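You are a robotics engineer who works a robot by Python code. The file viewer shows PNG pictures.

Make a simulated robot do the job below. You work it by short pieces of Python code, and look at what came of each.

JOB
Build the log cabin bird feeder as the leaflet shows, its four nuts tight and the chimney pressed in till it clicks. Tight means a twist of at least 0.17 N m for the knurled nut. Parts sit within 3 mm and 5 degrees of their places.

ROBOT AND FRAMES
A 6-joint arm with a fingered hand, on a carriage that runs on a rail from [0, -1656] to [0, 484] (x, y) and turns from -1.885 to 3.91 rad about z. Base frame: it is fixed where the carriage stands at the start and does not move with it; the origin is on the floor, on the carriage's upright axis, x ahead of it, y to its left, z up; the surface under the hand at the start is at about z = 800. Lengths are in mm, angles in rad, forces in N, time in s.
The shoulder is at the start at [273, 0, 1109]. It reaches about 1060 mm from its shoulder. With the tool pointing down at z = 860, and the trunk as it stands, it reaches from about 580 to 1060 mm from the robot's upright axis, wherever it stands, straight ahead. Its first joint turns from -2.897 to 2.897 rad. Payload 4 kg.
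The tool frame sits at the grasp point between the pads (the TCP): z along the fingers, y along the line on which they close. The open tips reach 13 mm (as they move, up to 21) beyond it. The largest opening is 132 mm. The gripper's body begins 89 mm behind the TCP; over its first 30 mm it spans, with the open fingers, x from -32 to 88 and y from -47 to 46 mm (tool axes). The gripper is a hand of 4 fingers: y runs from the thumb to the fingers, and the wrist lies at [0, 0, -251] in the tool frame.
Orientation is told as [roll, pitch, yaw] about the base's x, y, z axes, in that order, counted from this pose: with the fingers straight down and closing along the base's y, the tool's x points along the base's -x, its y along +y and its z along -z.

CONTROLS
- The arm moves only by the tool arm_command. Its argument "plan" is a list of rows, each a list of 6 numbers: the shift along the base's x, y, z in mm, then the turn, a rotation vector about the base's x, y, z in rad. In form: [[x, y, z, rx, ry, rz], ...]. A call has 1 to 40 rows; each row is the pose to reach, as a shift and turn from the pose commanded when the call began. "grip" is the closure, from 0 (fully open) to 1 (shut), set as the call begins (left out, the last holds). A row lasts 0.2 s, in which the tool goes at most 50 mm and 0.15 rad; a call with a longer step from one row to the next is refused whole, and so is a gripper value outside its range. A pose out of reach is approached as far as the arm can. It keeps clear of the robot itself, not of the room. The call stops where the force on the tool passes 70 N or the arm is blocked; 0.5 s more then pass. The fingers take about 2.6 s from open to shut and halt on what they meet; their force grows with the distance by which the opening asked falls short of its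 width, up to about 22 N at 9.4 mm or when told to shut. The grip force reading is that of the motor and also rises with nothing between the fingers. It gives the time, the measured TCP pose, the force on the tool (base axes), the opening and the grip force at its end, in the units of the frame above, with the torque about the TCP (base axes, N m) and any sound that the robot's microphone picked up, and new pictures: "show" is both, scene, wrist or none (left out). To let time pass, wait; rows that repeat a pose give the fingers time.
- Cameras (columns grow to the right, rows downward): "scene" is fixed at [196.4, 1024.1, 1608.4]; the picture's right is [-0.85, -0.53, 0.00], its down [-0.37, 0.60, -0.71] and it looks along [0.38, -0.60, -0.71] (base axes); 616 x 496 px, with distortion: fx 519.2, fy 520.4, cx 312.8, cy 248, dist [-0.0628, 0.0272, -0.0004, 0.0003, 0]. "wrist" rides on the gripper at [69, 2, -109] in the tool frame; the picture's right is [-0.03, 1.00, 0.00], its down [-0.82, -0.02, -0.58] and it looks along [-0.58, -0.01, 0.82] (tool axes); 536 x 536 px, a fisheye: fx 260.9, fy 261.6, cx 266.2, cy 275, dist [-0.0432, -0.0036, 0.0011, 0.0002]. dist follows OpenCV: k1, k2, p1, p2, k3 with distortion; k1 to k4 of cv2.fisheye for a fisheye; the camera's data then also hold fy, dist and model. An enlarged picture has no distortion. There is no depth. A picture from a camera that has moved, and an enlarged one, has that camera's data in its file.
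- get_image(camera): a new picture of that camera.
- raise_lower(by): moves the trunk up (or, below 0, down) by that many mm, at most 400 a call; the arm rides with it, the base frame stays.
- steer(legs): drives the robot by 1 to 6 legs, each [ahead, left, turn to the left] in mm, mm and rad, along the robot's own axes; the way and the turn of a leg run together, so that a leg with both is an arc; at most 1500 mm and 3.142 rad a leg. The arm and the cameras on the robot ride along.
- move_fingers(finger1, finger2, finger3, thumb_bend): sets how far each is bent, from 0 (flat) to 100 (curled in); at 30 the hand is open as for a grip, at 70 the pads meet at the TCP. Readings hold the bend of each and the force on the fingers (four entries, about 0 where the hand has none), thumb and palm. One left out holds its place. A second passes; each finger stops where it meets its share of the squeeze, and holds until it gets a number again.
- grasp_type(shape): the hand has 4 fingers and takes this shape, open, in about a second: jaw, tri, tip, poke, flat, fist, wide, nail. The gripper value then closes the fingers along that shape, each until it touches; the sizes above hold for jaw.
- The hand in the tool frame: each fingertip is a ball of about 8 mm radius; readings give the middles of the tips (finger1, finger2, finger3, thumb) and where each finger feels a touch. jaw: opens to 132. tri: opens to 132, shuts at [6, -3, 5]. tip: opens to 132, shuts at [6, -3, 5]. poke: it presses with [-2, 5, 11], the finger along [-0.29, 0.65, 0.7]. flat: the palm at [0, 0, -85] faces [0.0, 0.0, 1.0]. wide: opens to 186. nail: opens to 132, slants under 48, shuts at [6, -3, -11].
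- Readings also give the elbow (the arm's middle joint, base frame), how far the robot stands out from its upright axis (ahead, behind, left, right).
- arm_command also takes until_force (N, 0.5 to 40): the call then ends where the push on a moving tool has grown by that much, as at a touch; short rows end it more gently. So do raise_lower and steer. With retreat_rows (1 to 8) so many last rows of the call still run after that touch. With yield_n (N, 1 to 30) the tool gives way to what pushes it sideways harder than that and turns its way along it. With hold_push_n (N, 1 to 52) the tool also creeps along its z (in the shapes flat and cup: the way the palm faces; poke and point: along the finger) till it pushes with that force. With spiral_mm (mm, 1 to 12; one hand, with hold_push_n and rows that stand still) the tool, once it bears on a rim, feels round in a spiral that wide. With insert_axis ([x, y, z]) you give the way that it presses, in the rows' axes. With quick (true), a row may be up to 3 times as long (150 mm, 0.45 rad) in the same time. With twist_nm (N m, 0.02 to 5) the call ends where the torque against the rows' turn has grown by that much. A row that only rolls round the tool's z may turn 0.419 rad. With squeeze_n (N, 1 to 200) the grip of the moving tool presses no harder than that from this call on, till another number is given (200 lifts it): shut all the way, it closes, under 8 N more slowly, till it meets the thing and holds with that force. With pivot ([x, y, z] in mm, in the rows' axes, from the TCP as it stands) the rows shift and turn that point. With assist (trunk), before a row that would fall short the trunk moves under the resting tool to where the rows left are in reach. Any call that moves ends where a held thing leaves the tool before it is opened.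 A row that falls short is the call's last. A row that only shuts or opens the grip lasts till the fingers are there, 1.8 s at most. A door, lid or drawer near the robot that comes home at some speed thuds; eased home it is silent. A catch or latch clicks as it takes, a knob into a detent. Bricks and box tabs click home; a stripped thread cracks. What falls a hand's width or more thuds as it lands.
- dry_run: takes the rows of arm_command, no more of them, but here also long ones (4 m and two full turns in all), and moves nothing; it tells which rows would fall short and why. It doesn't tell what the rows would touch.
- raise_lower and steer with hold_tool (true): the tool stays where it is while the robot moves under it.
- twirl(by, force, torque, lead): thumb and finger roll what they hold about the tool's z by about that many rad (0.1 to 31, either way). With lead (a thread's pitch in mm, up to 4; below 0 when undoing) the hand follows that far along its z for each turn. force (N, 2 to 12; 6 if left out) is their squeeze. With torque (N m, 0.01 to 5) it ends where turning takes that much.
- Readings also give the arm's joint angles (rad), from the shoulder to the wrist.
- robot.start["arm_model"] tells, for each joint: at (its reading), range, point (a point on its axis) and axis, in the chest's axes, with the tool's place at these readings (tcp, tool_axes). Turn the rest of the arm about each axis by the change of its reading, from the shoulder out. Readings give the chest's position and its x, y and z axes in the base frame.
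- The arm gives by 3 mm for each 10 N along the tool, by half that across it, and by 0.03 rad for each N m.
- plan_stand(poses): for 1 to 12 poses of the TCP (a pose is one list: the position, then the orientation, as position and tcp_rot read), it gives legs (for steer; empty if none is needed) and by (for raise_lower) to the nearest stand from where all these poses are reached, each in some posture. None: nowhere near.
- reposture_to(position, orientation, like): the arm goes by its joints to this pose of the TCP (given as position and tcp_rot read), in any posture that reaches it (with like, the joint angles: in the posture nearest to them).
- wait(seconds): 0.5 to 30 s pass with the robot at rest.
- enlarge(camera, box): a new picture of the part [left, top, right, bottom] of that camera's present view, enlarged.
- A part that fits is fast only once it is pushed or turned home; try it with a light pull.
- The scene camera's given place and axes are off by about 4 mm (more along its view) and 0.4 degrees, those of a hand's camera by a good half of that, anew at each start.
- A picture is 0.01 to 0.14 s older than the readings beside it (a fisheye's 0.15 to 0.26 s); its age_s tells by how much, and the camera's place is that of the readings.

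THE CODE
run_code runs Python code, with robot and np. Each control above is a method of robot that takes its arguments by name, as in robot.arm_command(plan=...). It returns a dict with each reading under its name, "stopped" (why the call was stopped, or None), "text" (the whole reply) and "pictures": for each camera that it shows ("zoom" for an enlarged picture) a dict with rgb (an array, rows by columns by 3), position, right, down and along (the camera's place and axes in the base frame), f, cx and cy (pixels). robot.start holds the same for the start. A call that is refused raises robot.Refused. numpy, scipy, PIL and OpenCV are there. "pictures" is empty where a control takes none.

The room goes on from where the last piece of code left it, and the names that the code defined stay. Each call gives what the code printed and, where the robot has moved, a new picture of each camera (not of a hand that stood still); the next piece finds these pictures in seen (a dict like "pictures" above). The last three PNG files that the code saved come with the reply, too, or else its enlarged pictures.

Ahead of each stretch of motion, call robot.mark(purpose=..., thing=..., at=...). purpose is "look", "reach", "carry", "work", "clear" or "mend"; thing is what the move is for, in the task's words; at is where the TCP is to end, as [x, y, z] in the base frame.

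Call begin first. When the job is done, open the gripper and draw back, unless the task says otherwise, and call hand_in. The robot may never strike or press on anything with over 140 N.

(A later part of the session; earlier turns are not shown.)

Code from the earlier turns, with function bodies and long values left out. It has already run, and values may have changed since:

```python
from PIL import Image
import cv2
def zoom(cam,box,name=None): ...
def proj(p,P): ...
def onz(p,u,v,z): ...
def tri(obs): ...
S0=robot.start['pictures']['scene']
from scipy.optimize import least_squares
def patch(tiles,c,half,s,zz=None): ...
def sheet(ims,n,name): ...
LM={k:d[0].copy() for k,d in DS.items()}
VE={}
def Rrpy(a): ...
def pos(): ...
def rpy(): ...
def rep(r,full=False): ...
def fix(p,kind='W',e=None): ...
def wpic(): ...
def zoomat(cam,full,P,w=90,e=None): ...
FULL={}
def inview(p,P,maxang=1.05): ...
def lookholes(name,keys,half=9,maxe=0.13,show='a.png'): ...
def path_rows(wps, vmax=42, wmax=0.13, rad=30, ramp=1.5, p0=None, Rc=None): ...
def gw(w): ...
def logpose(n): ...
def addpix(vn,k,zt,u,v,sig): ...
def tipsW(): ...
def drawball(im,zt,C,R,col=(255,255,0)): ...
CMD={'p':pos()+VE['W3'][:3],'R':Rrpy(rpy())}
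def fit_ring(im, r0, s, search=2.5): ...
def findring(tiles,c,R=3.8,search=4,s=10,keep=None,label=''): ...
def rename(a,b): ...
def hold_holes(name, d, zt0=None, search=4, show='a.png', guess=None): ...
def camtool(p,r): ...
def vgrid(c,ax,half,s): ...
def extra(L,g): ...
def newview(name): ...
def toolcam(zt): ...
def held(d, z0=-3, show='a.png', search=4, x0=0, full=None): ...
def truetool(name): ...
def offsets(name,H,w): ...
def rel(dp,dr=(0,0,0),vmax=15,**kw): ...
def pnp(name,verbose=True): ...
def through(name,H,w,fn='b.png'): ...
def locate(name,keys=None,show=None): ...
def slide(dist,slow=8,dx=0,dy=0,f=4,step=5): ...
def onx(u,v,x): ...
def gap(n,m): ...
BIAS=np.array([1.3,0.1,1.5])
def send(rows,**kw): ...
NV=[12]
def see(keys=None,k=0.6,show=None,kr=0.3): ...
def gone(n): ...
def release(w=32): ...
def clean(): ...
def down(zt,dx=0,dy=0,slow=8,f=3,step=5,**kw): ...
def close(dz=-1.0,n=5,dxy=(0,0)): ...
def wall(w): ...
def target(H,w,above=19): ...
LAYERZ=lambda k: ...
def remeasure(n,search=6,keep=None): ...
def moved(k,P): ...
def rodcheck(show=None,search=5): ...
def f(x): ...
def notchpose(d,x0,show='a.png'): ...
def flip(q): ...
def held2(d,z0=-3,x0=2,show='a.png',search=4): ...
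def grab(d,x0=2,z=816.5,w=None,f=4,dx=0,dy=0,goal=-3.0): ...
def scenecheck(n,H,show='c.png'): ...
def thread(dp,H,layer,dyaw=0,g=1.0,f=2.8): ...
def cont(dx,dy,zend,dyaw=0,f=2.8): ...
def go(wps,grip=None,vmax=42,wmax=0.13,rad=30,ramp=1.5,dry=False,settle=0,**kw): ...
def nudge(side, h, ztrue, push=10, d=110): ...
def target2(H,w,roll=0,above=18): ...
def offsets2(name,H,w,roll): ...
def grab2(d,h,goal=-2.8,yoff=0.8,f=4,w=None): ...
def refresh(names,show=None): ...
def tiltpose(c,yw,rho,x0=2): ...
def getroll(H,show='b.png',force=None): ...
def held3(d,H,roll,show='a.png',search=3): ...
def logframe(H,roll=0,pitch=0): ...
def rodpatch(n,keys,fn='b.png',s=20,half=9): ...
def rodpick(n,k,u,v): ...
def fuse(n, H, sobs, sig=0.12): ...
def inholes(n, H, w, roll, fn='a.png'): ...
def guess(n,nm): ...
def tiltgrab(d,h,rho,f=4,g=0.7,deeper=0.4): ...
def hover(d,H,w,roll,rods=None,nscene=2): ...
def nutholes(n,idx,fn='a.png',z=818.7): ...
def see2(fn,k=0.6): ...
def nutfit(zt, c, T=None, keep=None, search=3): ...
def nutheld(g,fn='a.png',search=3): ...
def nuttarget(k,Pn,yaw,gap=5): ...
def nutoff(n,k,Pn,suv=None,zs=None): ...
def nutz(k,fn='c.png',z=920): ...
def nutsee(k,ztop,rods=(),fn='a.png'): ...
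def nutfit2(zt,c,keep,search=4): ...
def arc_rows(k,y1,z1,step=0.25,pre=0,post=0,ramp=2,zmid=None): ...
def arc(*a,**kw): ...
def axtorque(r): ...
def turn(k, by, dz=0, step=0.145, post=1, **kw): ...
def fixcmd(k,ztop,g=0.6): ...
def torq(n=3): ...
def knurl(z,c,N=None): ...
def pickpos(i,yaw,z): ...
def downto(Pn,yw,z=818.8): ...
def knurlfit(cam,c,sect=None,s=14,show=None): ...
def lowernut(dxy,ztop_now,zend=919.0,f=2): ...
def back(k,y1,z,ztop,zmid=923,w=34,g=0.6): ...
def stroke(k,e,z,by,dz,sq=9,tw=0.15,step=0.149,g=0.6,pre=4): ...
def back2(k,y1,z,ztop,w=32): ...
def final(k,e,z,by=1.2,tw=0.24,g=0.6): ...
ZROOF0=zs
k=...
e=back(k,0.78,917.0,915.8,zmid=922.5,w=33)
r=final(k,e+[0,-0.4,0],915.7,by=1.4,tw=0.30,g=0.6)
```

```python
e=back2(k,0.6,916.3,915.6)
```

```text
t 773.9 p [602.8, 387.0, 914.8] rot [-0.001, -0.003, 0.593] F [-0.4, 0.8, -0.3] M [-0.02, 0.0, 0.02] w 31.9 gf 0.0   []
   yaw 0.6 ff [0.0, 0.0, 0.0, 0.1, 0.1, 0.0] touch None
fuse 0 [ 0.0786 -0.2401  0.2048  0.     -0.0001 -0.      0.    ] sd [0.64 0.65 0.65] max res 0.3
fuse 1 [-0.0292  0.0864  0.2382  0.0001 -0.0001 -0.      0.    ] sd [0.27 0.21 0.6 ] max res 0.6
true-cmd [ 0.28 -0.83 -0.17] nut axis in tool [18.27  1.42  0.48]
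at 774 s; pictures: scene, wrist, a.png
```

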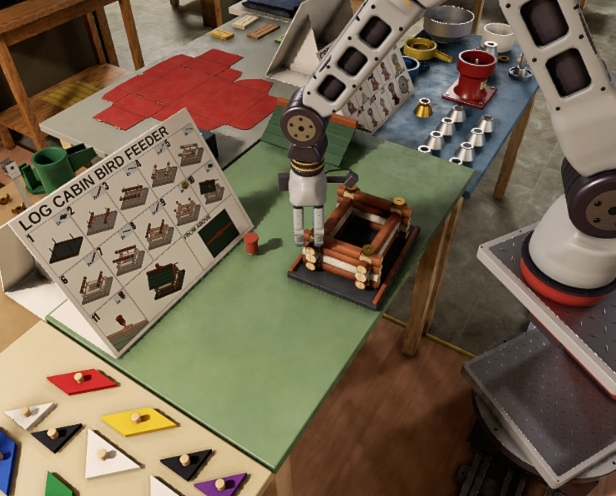

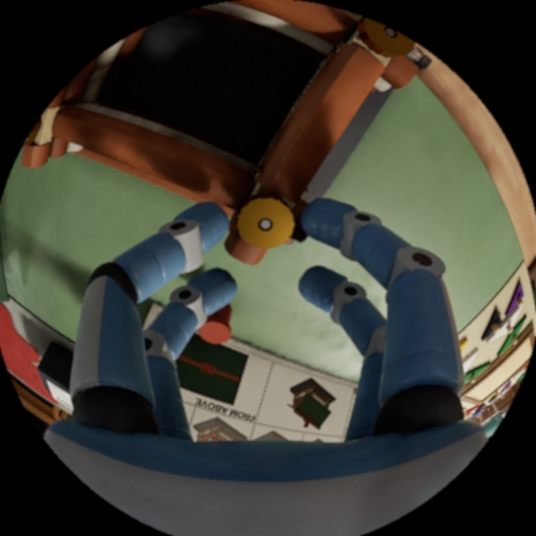

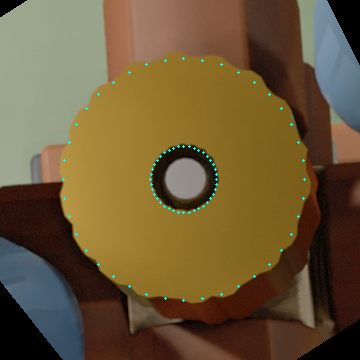

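```python
r=final(k,e,916.3,by=0.9,tw=0.24,g=0.6)
```

```text
t 776.3 p [601.6, 387.7, 914.4] rot [-0.001, -0.001, 0.592] F [-0.6, -0.7, -0.4] M [0.0, -0.04, -0.03] w 13.8 gf 21.7   []
   yaw 0.6 ff [19.9, 0.0, 0.0, 0.0, 19.6, 0.0] touch [[18.4, 11.2, 4.9], None, None, [18.2, -13.3, 5.3]]
start torque -0.023 [-0.91, -0.12, 0.08]
t 779.5 p [605.5, 379.2, 914.7] rot [0.002, -0.003, 0.071] F [-0.6, 1.0, 0.2] M [0.01, 0.0, 0.16] w 13.6 gf 22.0 STOP stopped in row 10: the torque grew by the amount asked; the commanded pose is now the measured one []
   turned 0.529 yaw 0.071 axis torque 0.179 meanF None ff [22.4, 0.1, 0.0, 0.1, 20.8, 0.1] touch [[17.7, 11.2, 4.7], None, None, [17.7, -12.3, 3.8]]
[0.01, 0.03, 0.21] [0.05, 0.48, -0.4] 0.219 [21.9, 0.0, 0.0, 0.0, 21.4, 0.0] [605.5, 379.3, 914.7]
[-0.03, -0.04, 0.16] [-0.58, 0.02, 0.28] 0.161 [21.6, 0.0, 0.0, 0.0, 21.3, 0.0] [605.5, 379.3, 914.7]
mean 0.18978849378070467
[[17.7, 15.7, 5.2], [-18.0, 6.5, 4.2], [-17.9, -4.4, 3.8], [17.8, -16.9, 3.6]] []
at 781 s; pictures: scene, wrist
```

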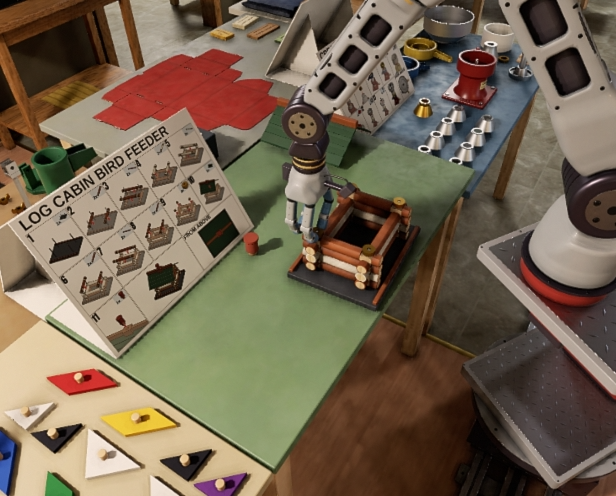

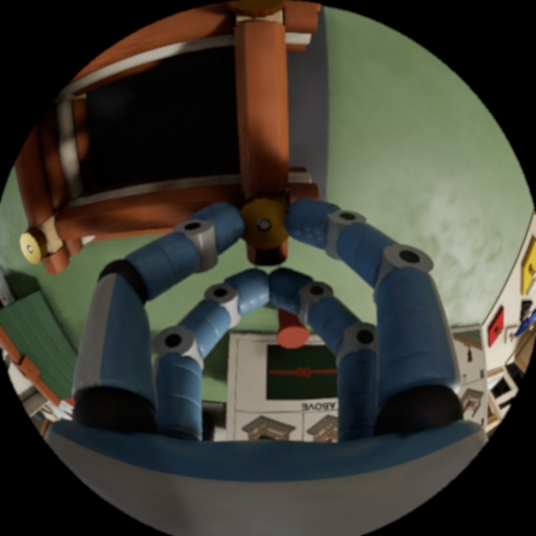

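```python
c=np.r_[LM[k][:2],915.6]
zA=zoomat('wrist',wpic(),c,w=90)
r,d=turn(k,0.2,0.0,step=0.05,post=1);torq(2);print(r['fingertips'],[l for l in r['text'].split('\n') if 'sound' in l or 'crack' in l or 'hear' in l])
zB=zoomat('wrist',wpic(),c,w=90)
sheet([knurl(z,c) for z in (zA,zB)],2,'a.png')
```

```text
t 782.3 p [605.1, 375.8, 914.3] rot [0.0, -0.004, -0.125] F [-0.6, 1.2, 0.5] M [0.04, 0.01, 0.27] w 13.5 gf 21.8   []
   turned 0.2 yaw -0.129 axis torque 0.29 meanF None ff [23.2, 0.1, 0.1, 0.1, 21.9, 0.0] touch [[17.1, 11.0, 5.5], None, None, [18.0, -11.5, 3.8]]
[0.01, 0.02, 0.31] [-0.89, 0.71, 0.03] 0.32 [23.0, 0.0, 0.0, 0.1, 22.0, 0.0] [605.1, 375.8, 914.3]
[0.0, -0.01, 0.29] [-0.47, 0.71, -0.03] 0.302 [23.0, 0.0, 0.1, 0.0, 22.0, 0.1] [605.1, 375.8, 914.3]
mean 0.310929767068234
[[17.7, 15.7, 5.2], [-18.0, 6.5, 4.2], [-17.9, -4.4, 3.8], [16.9, -16.2, 4.2]] []
at 783 s; pictures: scene, wrist, a.png
```

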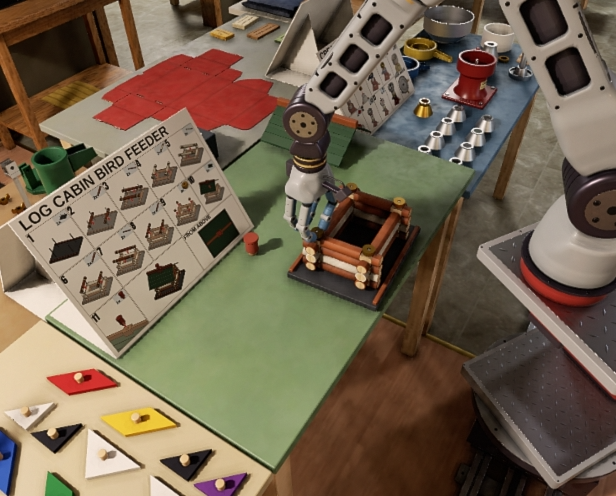

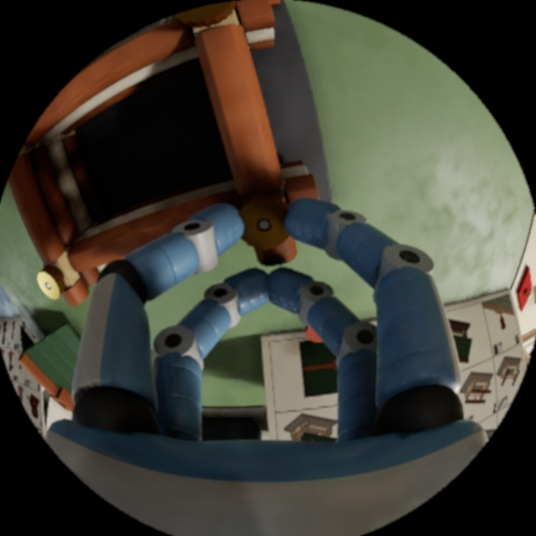

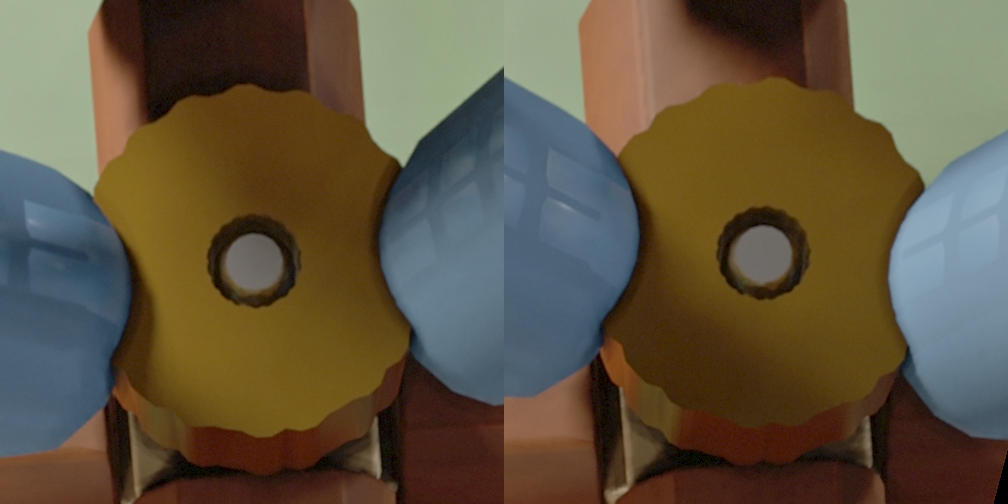

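```python
z1=zoom('scene',[185,165,237,217]);z2=zoom('scene',[135,250,200,315]);z3=zoom('scene',[85,295,150,360])
g=lambda z:(255*(z['rgb']/255.)**0.7).astype(np.uint8)
sheet([g(z1),g(z2),g(z3)],3,'a.png')
ZR=zoomat('scene',S0,np.array([856,-50,840.]),w=120);Image.fromarray(cv2.resize(g(ZR),None,fx=2,fy=2,interpolation=cv2.INTER_CUBIC)).save('b.png')
z4=zoom('scene',[180,200,255,275]);Image.fromarray(cv2.resize(g(z4),None,fx=1.5,fy=1.5,interpolation=cv2.INTER_CUBIC)).save('c.png')
```

```text
at 783 s; pictures: a.png, b.png, c.png
```

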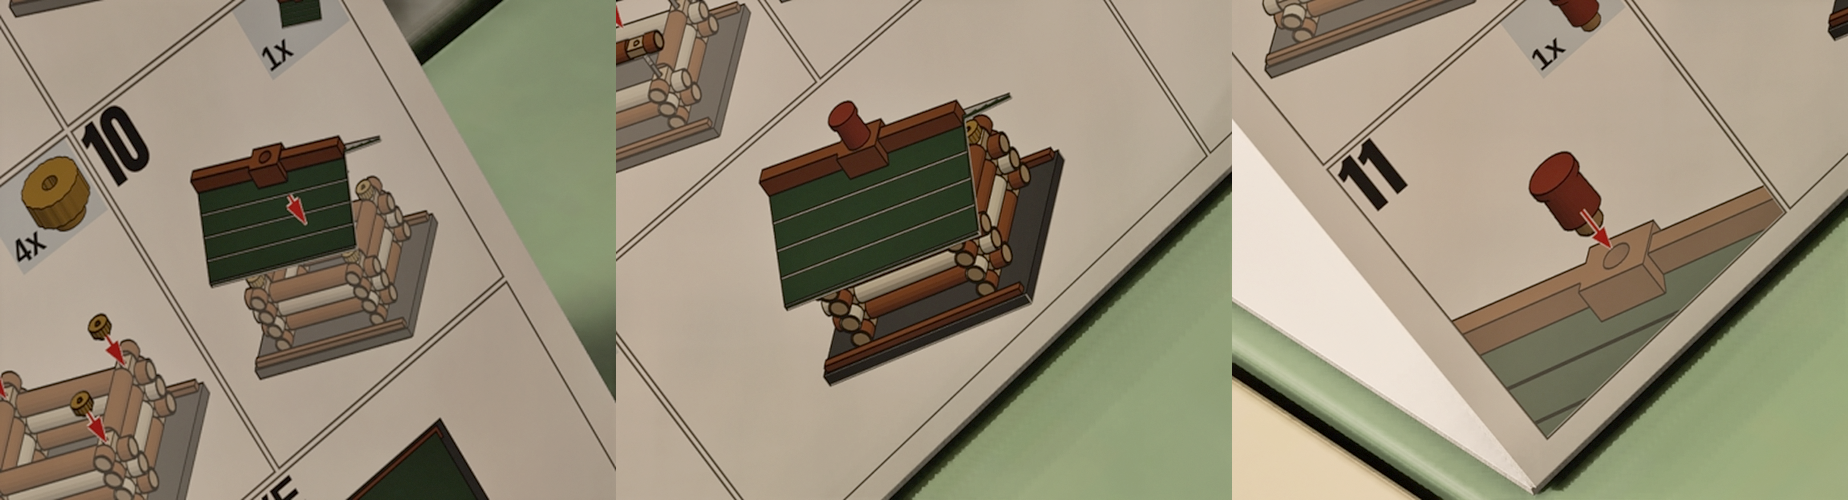

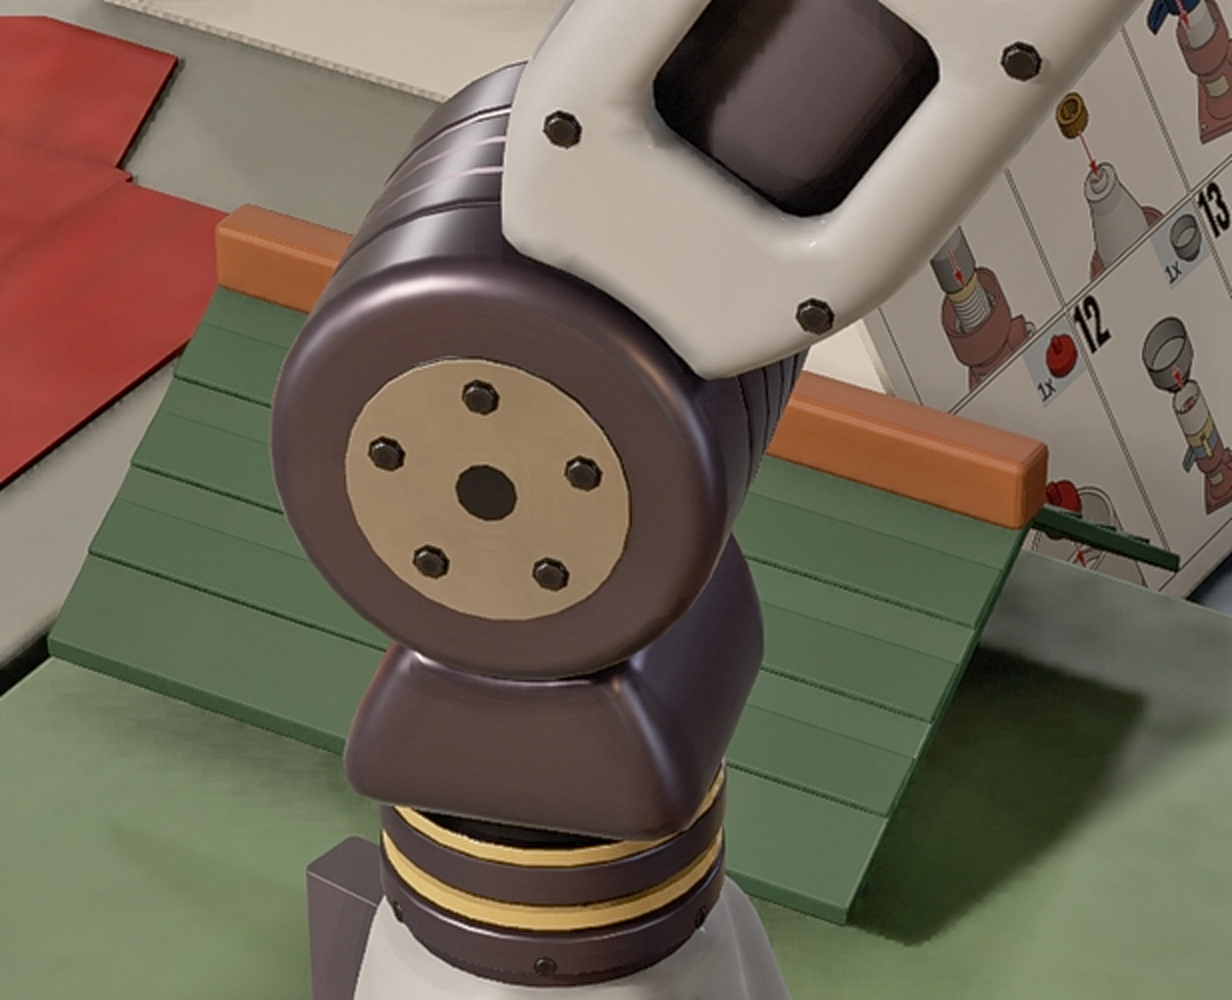

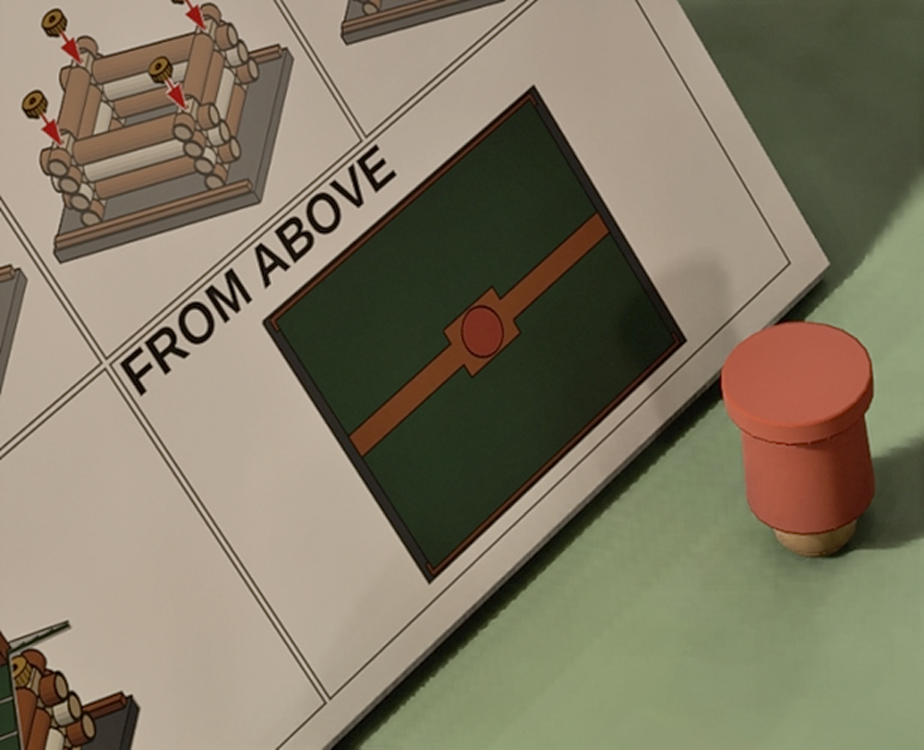

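```python
im=g(ZROOF0);big=cv2.resize(im[80:400,100:550],None,fx=4,fy=4,interpolation=cv2.INTER_CUBIC)
for u in range(100,550,50):
    cv2.line(big,(int((u-100+0.5)*4),0),(int((u-100+0.5)*4),12),(255,255,0),1);cv2.putText(big,str(u),(int((u-100)*4)+4,24),0,0.5,(255,255,0),1)
for v in range(100,400,50):
    cv2.line(big,(0,int((v-80+0.5)*4)),(12,int((v-80+0.5)*4)),(255,255,0),1);cv2.putText(big,str(v),(14,int((v-80)*4)+6),0,0.5,(255,255,0),1)
Image.fromarray(big).save('a.png')
zw=zoomat('wrist',wpic(),np.array([820,-40,830.]),w=130);Image.fromarray(cv2.resize(g(zw),None,fx=1.6,fy=1.6,interpolation=cv2.INTER_CUBIC)).save('b.png')
```

```text
at 783 s; pictures: a.png, b.png
```

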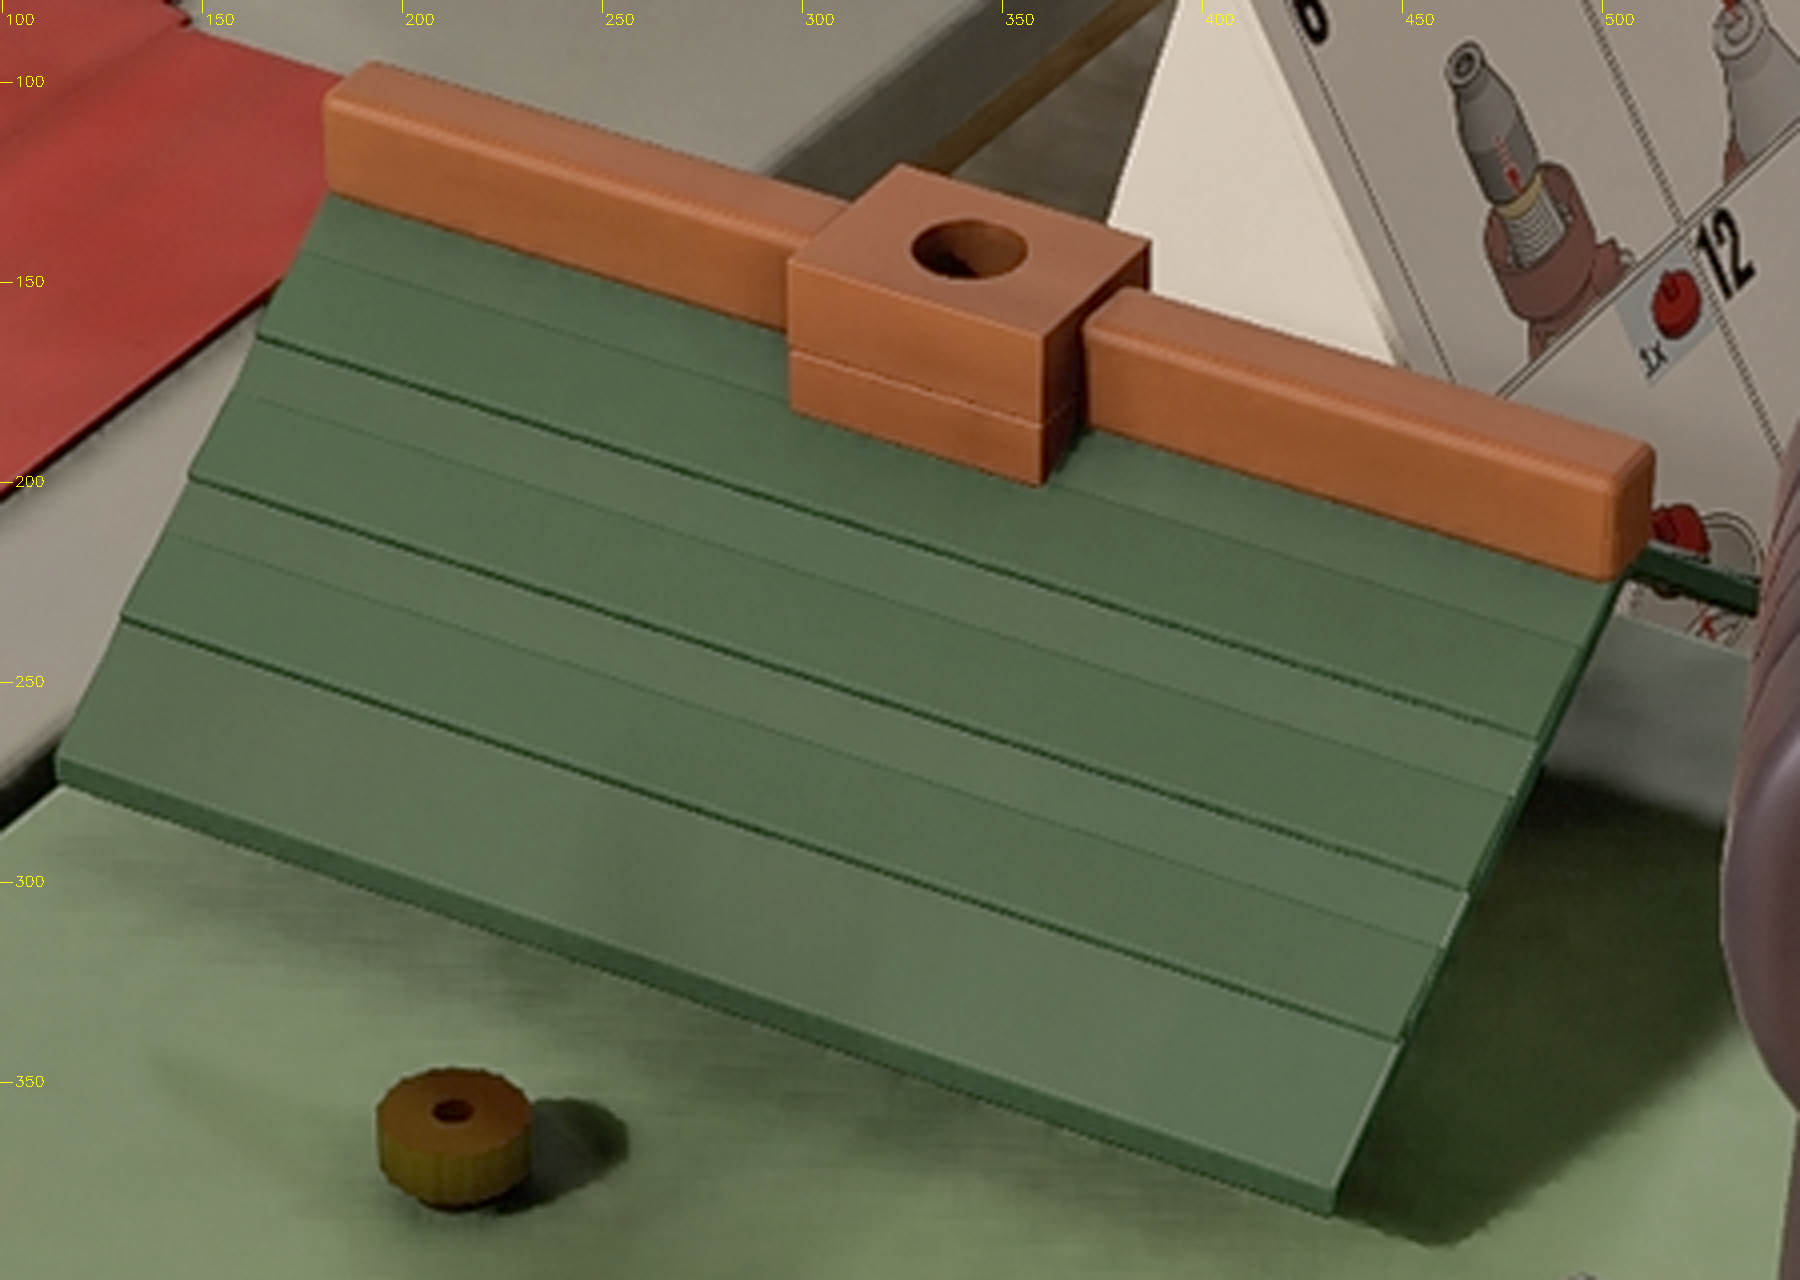

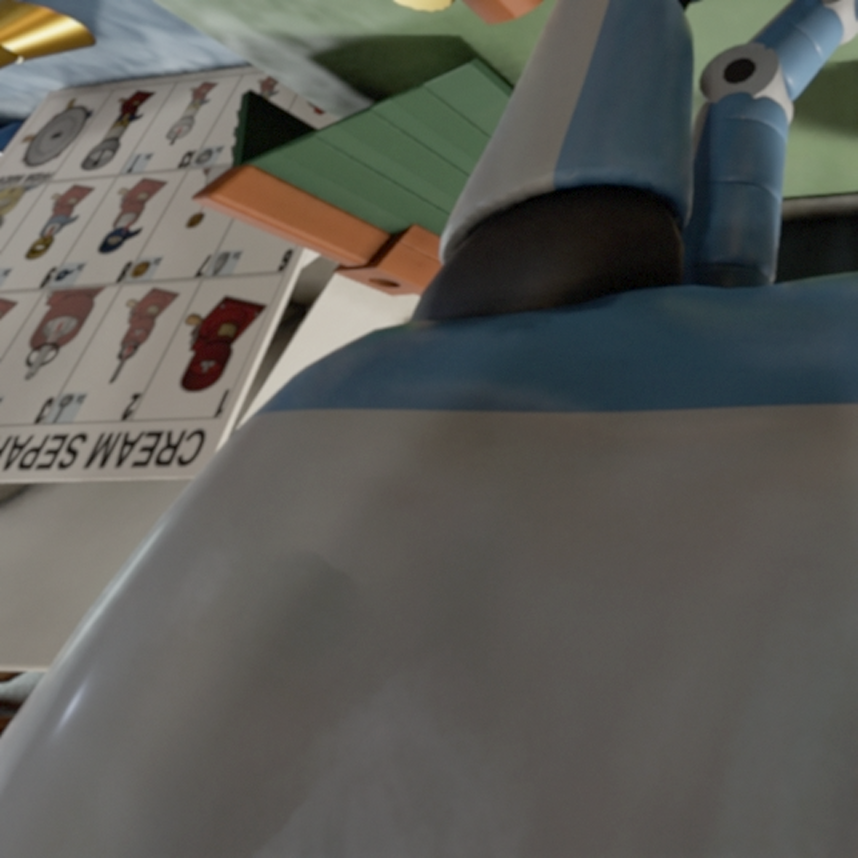

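```python
A=lambda X,Y:((X+0.5)/4-0.5+100,(Y+0.5)/4-0.5+80)
B=lambda X,Y:((X+0.5)/2-0.5,(Y+0.5)/2-0.5)
Cw=lambda X,Y:((X+0.5)/1.6-0.5,(Y+0.5)/1.6-0.5)
names=['cx','cy','yaw','L','W','Hb','bx','by','Hr','bw','zb','zs','W2','z2'];x0=[858,-55,0.03,124,95,885,22,18,880,7,862,855,97,807]
def roofpts(x):
    cx,cy,yw,L,W,Hb,bx,by,Hr,bw,zb,zs_,W2,z2=x;Rz=Rrpy([0,0,yw]);f=lambda a,b,z:np.r_[(np.array([cx,cy,0])+Rz@np.array([a,b,0]))[:2],z]
    return [(ZROOF0,A(57,780),f(L,W,803),1),(ZROOF0,A(56,755),f(L,W2,z2),1),(ZROOF0,A(1332,1216),f(-L,W,803),1),(ZROOF0,A(1337,1190),f(-L,W2,z2),1),
     (ZROOF0,A(789,261),f(bx,by,Hb),1),(ZROOF0,A(901,164),f(bx,-by,Hb),1),(ZROOF0,A(1151,242),f(-bx,-by,Hb),1),(ZROOF0,A(1042,335),f(-bx,by,Hb),1),
     (ZROOF0,A(791,410),f(bx,by,zs_),1),(ZROOF0,A(1043,485),f(-bx,by,zs_),1),(ZROOF0,A(969,248),f(0,0,Hb),1),
     (ZROOF0,A(323,96),f(L,bw,Hr),.5),(ZROOF0,A(372,58),f(L,-bw,Hr),.5),(ZROOF0,A(1611,488),f(-L,bw,Hr),.5),(ZROOF0,A(1658,445),f(-L,-bw,Hr),.5),
     (ZROOF0,A(328,191),f(L,bw,zb),.7),(ZROOF0,A(1610,582),f(-L,bw,zb),.7),
     (ZR,B(1180,556),f(-L,-W2,z2),.7),(ZR,B(1176,569),f(-L,-W,803),.7),
     (zw,Cw(475,59),f(-L,W,803),.3),(zw,Cw(248,91),f(-L,-W,803),.3),(zw,Cw(385,282),f(0,0,Hb),.3)]
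def res(x): return np.concatenate([w*(np.array(proj(c,P))-uv) for c,uv,P,w in roofpts(x)])
s=least_squares(res,x0,loss='soft_l1',f_scale=1.0);ROOF=dict(zip(names,s.x));print({a:round(b,3) for a,b in ROOF.items()});print(np.round(s.fun,1))
c=np.array([ROOF['cx'],ROOF['cy'],ROOF['Hb']]);print('hole dia',np.linalg.norm(onz(ZROOF0,*A(911,250),c[2])-onz(ZROOF0,*A(1028,247),c[2])))
```

```text
{'cx': np.float64(859.586), 'cy': np.float64(-56.894), 'yaw': np.float64(0.025), 'L': np.float64(124.259), 'W': np.float64(97.117), 'Hb': np.float64(892.081), 'bx': np.float64(24.197), 'by': np.float64(17.983), 'Hr': np.float64(889.032), 'bw': np.float64(7.53), 'zb': np.float64(871.473), 'zs': np.float64(864.232), 'W2': np.float64(96.61), 'z2': np.float64(807.637)}
[ 0.1  0.1  0.3  0.2 -0.  -0.3 -0.7 -0.1  0.1 -0.4 -0.2  0.2  0.1 -0.8  0.2  0.2  0.2 -0.3 -0.3  0.3  0.4  0.3 -0.4  0.1 -0.5  0.1  0.8 -0.1  0.3 -0.1 -0.5
 -0.2  0.2  0.2 -0.5 -0.1  0.7  0.1  1.3 -0.9  3.5 -1.3  2.  -2.9]
hole dia 19.40406297100745
at 783 s; pictures: none, as the robot has not moved
```

```python
S=fix(S0,'S');print('other leaflet foot',np.round(onz(S,372,135,803)),np.round(onz(S,414,95,803)))
CMD['p']=pos()+BIAS;CMD['R']=Rrpy(rpy())
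RC=np.array([ROOF['cx'],ROOF['cy'],882.]);yw=ROOF['yaw']
robot.mark(purpose="clear",thing="knurled nut on the far left rod",at=[606,376,960])
release(34)
robot.mark(purpose="reach",thing="roof",at=RC.tolist())
go([(np.r_[CMD['p'][:2],972],None),(np.r_[RC[:2],972],yw),(RC+[0,0,43],yw)],rad=40)
r=rep(robot.grasp_type(shape='jaw'))
n='W%d'%NV[0];NV[0]+=1;newview(n);VE[n]=np.zeros(6);fuse(n,None,[])
zt=zoomat('wrist',FULL[n],np.r_[RC[:2],892],w=150,e=VE[n])
im=patch([zt],np.r_[RC[:2],892.1],32,14);im=(255*(im/255.)**0.7).astype(np.uint8)
def drawroof(im,c,half,s,x,y,yw):
    f=lambda a,b:(lambda P:(int(round((c[1]+half-P[1])*s)),int(round((c[0]+half-P[0])*s))))(np.array([x,y,0])+Rrpy([0,0,yw])@np.array([a,b,0]))
    for a,b in((1,1),(1,-1),(-1,-1),(-1,1)): cv2.circle(im,f(24.2*a,18*b),3,(0,255,255),1)
    for a in np.linspace(0,2*np.pi,24,endpoint=False): cv2.circle(im,f(9.7*np.cos(a),9.7*np.sin(a)),1,(0,255,255),-1)
drawroof(im,RC,32,14,RC[0],RC[1],yw);Image.fromarray(im).save('a.png')
```

```text
other leaflet foot [ 729. -147.  803.] [ 723. -425.  803.]
t 785.0 p [605.3, 375.6, 914.3] rot [0.0, -0.003, -0.133] F [0.7, -0.5, 0.0] M [-0.01, 0.0, 0.0] w 33.9 gf 0.1   []
t 788.7 p [857.9, -55.5, 923.2] rot [0.0, 0.001, 0.01] F [-0.1, -0.2, 0.4] M [0.0, -0.03, -0.01] w 34.1 gf 0.1   []
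   !! large meas-cmd [-0.4  1.5 -0.3] [-0.     0.001 -0.015]
t 789.6 p [857.9, -55.9, 923.4] rot [-0.002, 0.001, 0.008] F [-0.6, 0.4, 0.7] M [0.05, 0.01, 0.02] w 125.2 gf 0.1   []
fuse 0 [-0.1562  0.2235 -0.4369 -0.0001 -0.0003 -0.0004  0.    ] sd [0.65 0.65 0.69] max res 0.6
at 790 s; pictures: scene, wrist, a.png
```

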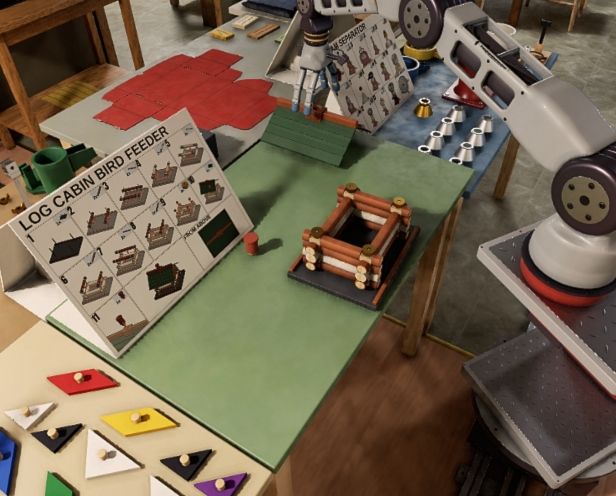

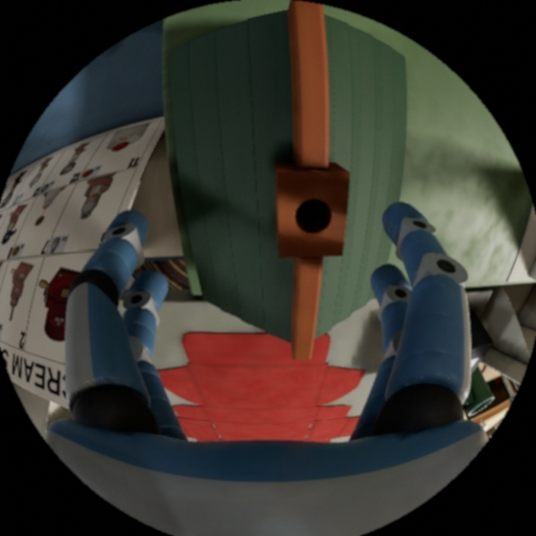

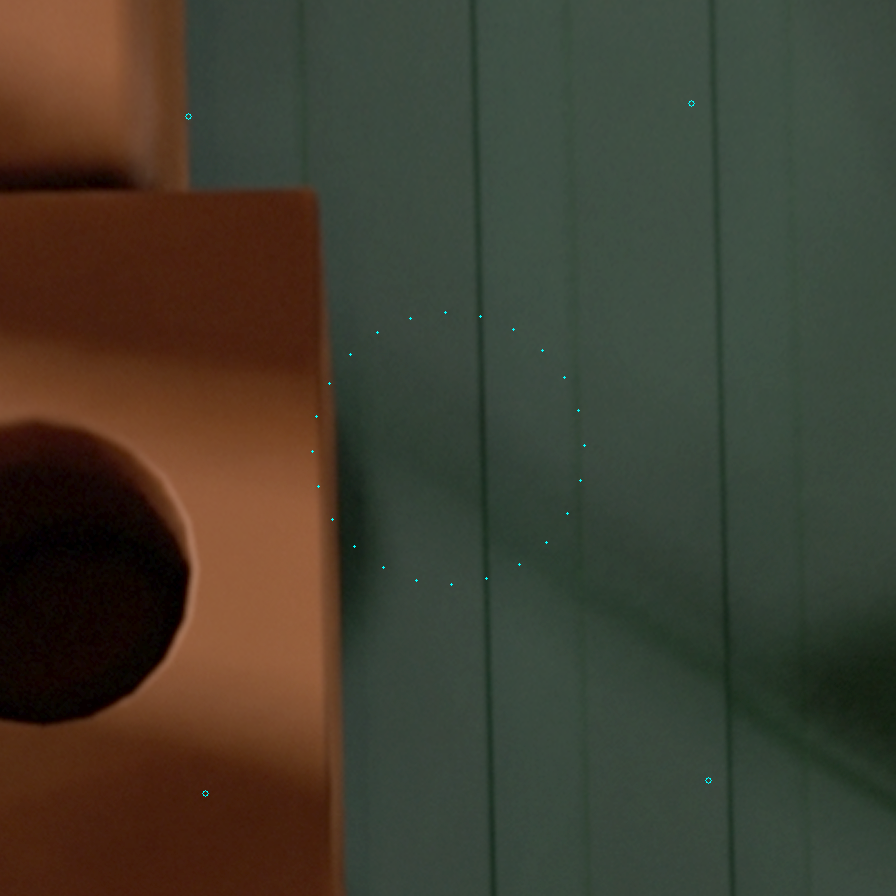

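```python
zs=zoomat('scene',S0,np.array([850,0,840.]),w=150)
sheet([g(ZROOF0),g(zs)],2,'a.png')
zt=zoomat('wrist',FULL[n],np.array([851,-28,892.]),w=130,e=VE[n]);Image.fromarray(cv2.resize(g(zt),None,fx=2,fy=2,interpolation=cv2.INTER_CUBIC)).save('b.png')
WF=fix(FULL[n],'W',VE[n]);Image.fromarray(cv2.resize(g(WF),None,fx=2.5,fy=2.5,interpolation=cv2.INTER_CUBIC)).save('c.png')
```

```text
at 790 s; pictures: a.png, b.png, c.png
```

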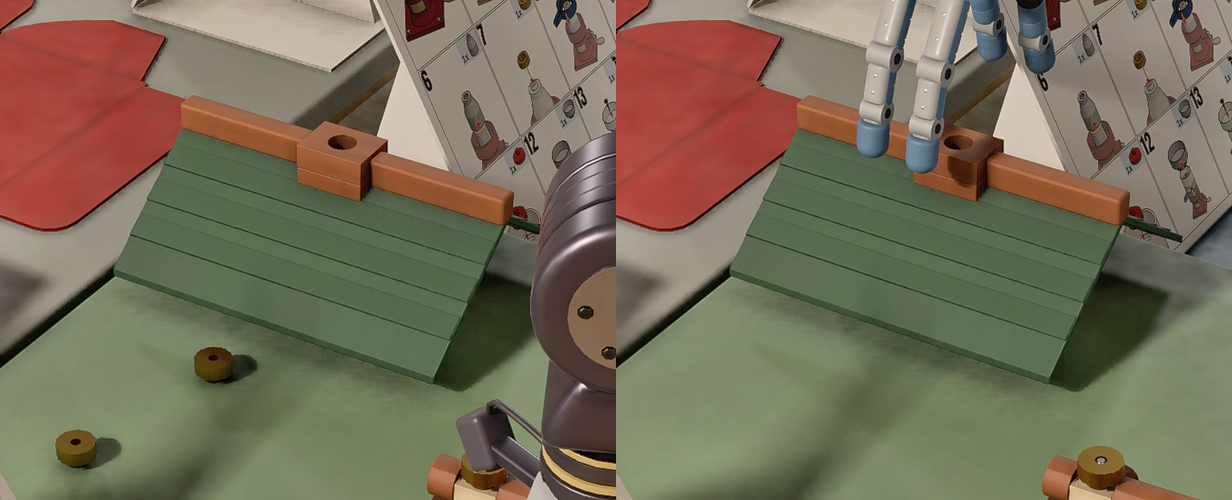

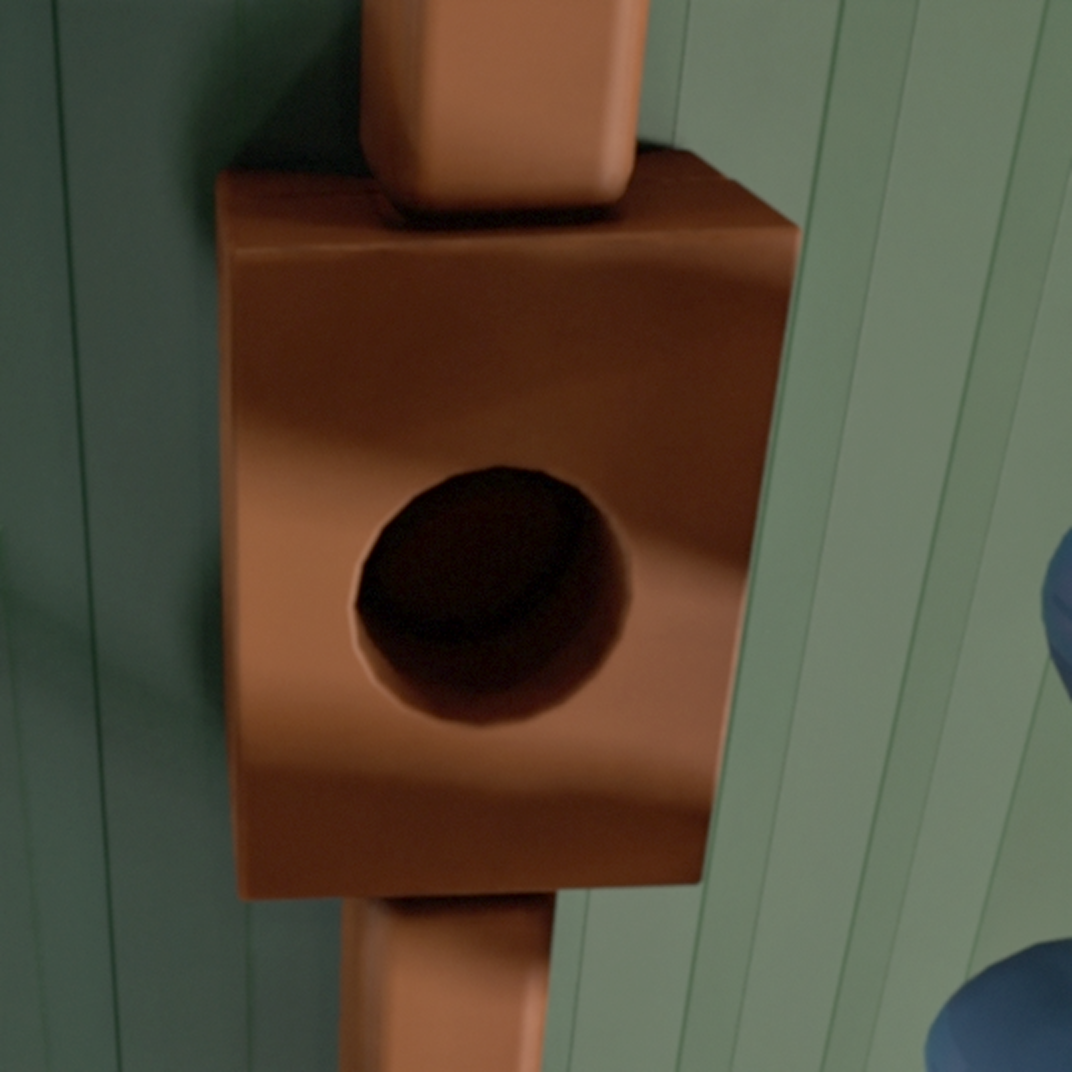

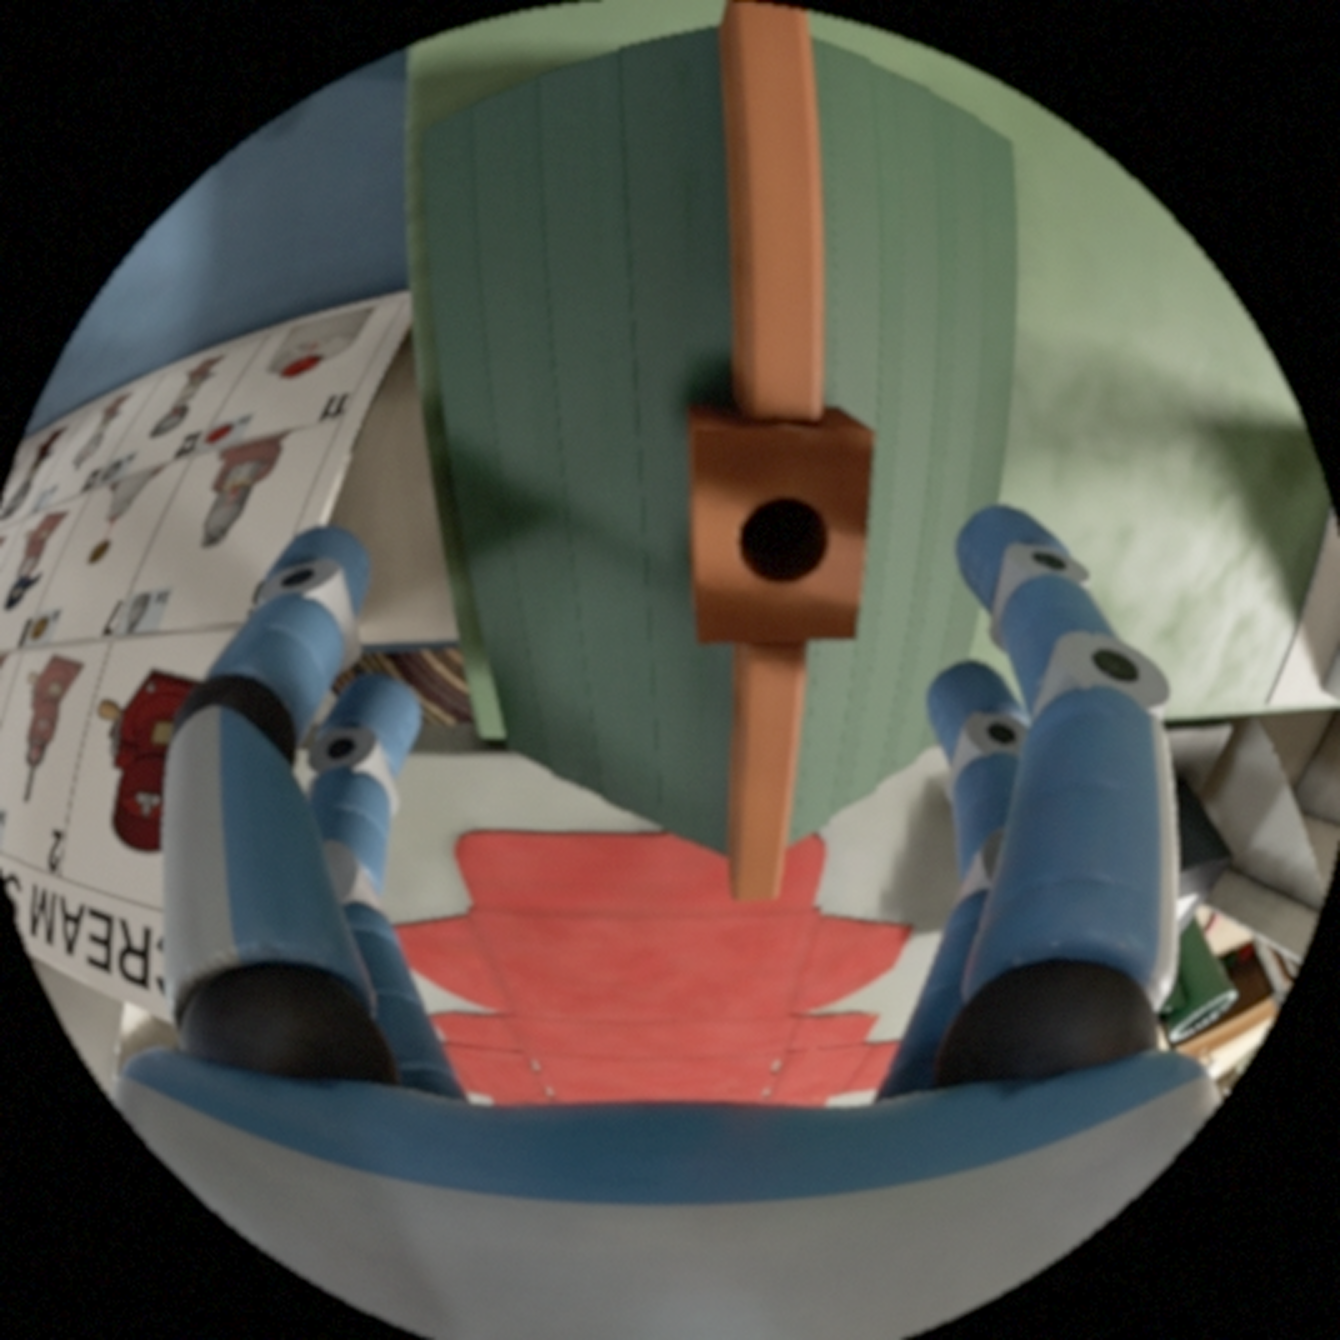

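```python
D=lambda X,Y:((X+0.5)/2.5-0.5,(Y+0.5)/2.5-0.5)
ZT=zt
names=['cx','cy','yaw','L','W','Hb','bx','by','Hr','bw','zb','zs','W2','z2','z1'];x0=[850,-35,0.025,122,95,905,24,18,902,7.5,885,878,95,822,818]
def roofpts(x):
    cx,cy,yw,L,W,Hb,bx,by,Hr,bw,zb,zs_,W2,z2,z1=x;Rz=Rrpy([0,0,yw]);f=lambda a,b,z:np.r_[(np.array([cx,cy,0])+Rz@np.array([a,b,0]))[:2],z]
    return [(ZROOF0,A(57,780),f(L,W,z1),1),(ZROOF0,A(56,755),f(L,W2,z2),1),(ZROOF0,A(1332,1216),f(-L,W,z1),1),(ZROOF0,A(1337,1190),f(-L,W2,z2),1),
     (ZROOF0,A(789,261),f(bx,by,Hb),1),(ZROOF0,A(901,164),f(bx,-by,Hb),1),(ZROOF0,A(1151,242),f(-bx,-by,Hb),1),(ZROOF0,A(1042,335),f(-bx,by,Hb),1),
     (ZROOF0,A(791,410),f(bx,by,zs_),1),(ZROOF0,A(1043,485),f(-bx,by,zs_),1),(ZROOF0,A(969,248),f(0,0,Hb),1),
     (ZROOF0,A(323,96),f(L,bw,Hr),.5),(ZROOF0,A(372,58),f(L,-bw,Hr),.5),(ZROOF0,A(1611,488),f(-L,bw,Hr),.5),(ZROOF0,A(1658,445),f(-L,-bw,Hr),.5),
     (ZROOF0,A(328,191),f(L,bw,zb),.7),(ZROOF0,A(1610,582),f(-L,bw,zb),.7),
     (ZR,B(1180,556),f(-L,-W2,z2),.7),(ZR,B(1176,569),f(-L,-W,z1),.7),
     (zw,Cw(475,59),f(-L,W,z1),.2),(zw,Cw(248,91),f(-L,-W,z1),.2),(zw,Cw(385,282),f(0,0,Hb),.2),
     (ZT,B(234,248),f(-bx,-by,Hb),.3),(ZT,B(800,227),f(-bx,by,Hb),.3),(ZT,B(701,882),f(bx,by,Hb),.3),(ZT,B(246,898),f(bx,-by,Hb),.3),
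     (WF,D(1012,140),f(-L,W2,z2),.7),(WF,D(424,133),f(-L,-W2,z2),.7),(WF,D(508,750),f(L,-W2,z2),.5),(WF,D(756,899),f(L,0,Hr),.7)]
s=least_squares(res,x0,loss='soft_l1',f_scale=1.0);ROOF=dict(zip(names,map(float,s.x)));print({a:round(b,3) for a,b in ROOF.items()});print(np.round(s.fun,1))
c=np.array([ROOF['cx'],ROOF['cy'],ROOF['Hb']]);print('hole dia',np.linalg.norm(onz(ZROOF0,*A(911,250),c[2])-onz(ZROOF0,*A(1028,247),c[2])))
print(tri([(ZROOF0,*A(969,248)),(ZT,*B(492,599))]))
```

```text
{'cx': 843.487, 'cy': -30.828, 'yaw': 0.025, 'L': 121.173, 'W': 94.736, 'Hb': 909.426, 'bx': 23.649, 'by': 17.57, 'Hr': 906.276, 'bw': 7.35, 'zb': 889.366, 'zs': 882.307, 'W2': 94.373, 'z2': 827.073, 'z1': 822.506}
[ 0.3  0.1  0.3  0.3 -0.2 -0.3 -0.9 -0.1  0.  -0.4 -0.2  0.2  0.1 -0.7  0.3  0.3  0.1 -0.3 -0.3  0.3  0.4  0.3 -0.3  0.3 -0.4  0.3  0.7  0.1  0.2  0.1 -0.4
 -0.2  0.1  0.2 -0.5 -0.2  0.6  0.1  0.2  0.   0.2 -0.1  0.   0.3  0.2  0.3 -0.1 -0.3 -0.1 -0.1 -0.3 -0.1 -0.1  0.2 -0.2 -0.8  0.5  0.2  0.2  0.7]
hole dia 18.934509166138096
(array([843.62863426, -30.77660846, 909.57560112]), [array([0.2, 0.1]), array([0.2, 0.9])])
at 790 s; pictures: none, as the robot has not moved
```

```python
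p,Rw=truetool(n);CMD['p']=p.copy();CMD['R']=Rrpy(rpy())
RC=np.array([ROOF['cx'],ROOF['cy'],898.]);yw=ROOF['yaw']
robot.mark(purpose="reach",thing="roof",at=RC.tolist())
go([(RC+[0,0,22],yw),(RC,yw)],grip=gw(54),vmax=9,rad=10,settle=3)
n='W%d'%NV[0];NV[0]+=1;newview(n);VE[n]=np.zeros(6);fuse(n,None,[])
def blockview(n,c,yw,fn='a.png'):
    zt=zoomat('wrist',FULL[n],c,w=170,e=VE[n]);im=patch([zt],c,32,12);im=(255*(im/255.)**0.7).astype(np.uint8)
    f=lambda a,b:(lambda P:(int(round((c[1]+32-P[1])*12)),int(round((c[0]+32-P[0])*12))))(c+Rrpy([0,0,yw])@np.array([a,b,0]))
    for a,b in((1,1),(1,-1),(-1,-1),(-1,1)): cv2.circle(im,f(23.65*a,17.57*b),3,(0,255,255),1)
    for a in np.linspace(0,2*np.pi,24,endpoint=False): cv2.circle(im,f(9.5*np.cos(a),9.5*np.sin(a)),1,(0,255,255),-1)
    Image.fromarray(im).save(fn);return zt
zt=blockview(n,np.r_[RC[:2],909.45],yw);print(truetool(n)[0]-RC)
```

```text
t 792.1 p [843.0, -31.2, 898.1] rot [-0.004, 0.001, 0.026] F [-0.6, 0.5, 0.1] M [-0.04, -0.01, -0.03] w 53.2 gf 0.0   []
fuse 0 [-0.2289  0.3436  0.7397 -0.0003  0.0004 -0.0003  0.    ] sd [0.65 0.67 0.78] max res 0.8
[ 1.04217357 -0.61585552  0.86028039]
at 792 s; pictures: scene, wrist, a.png
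```

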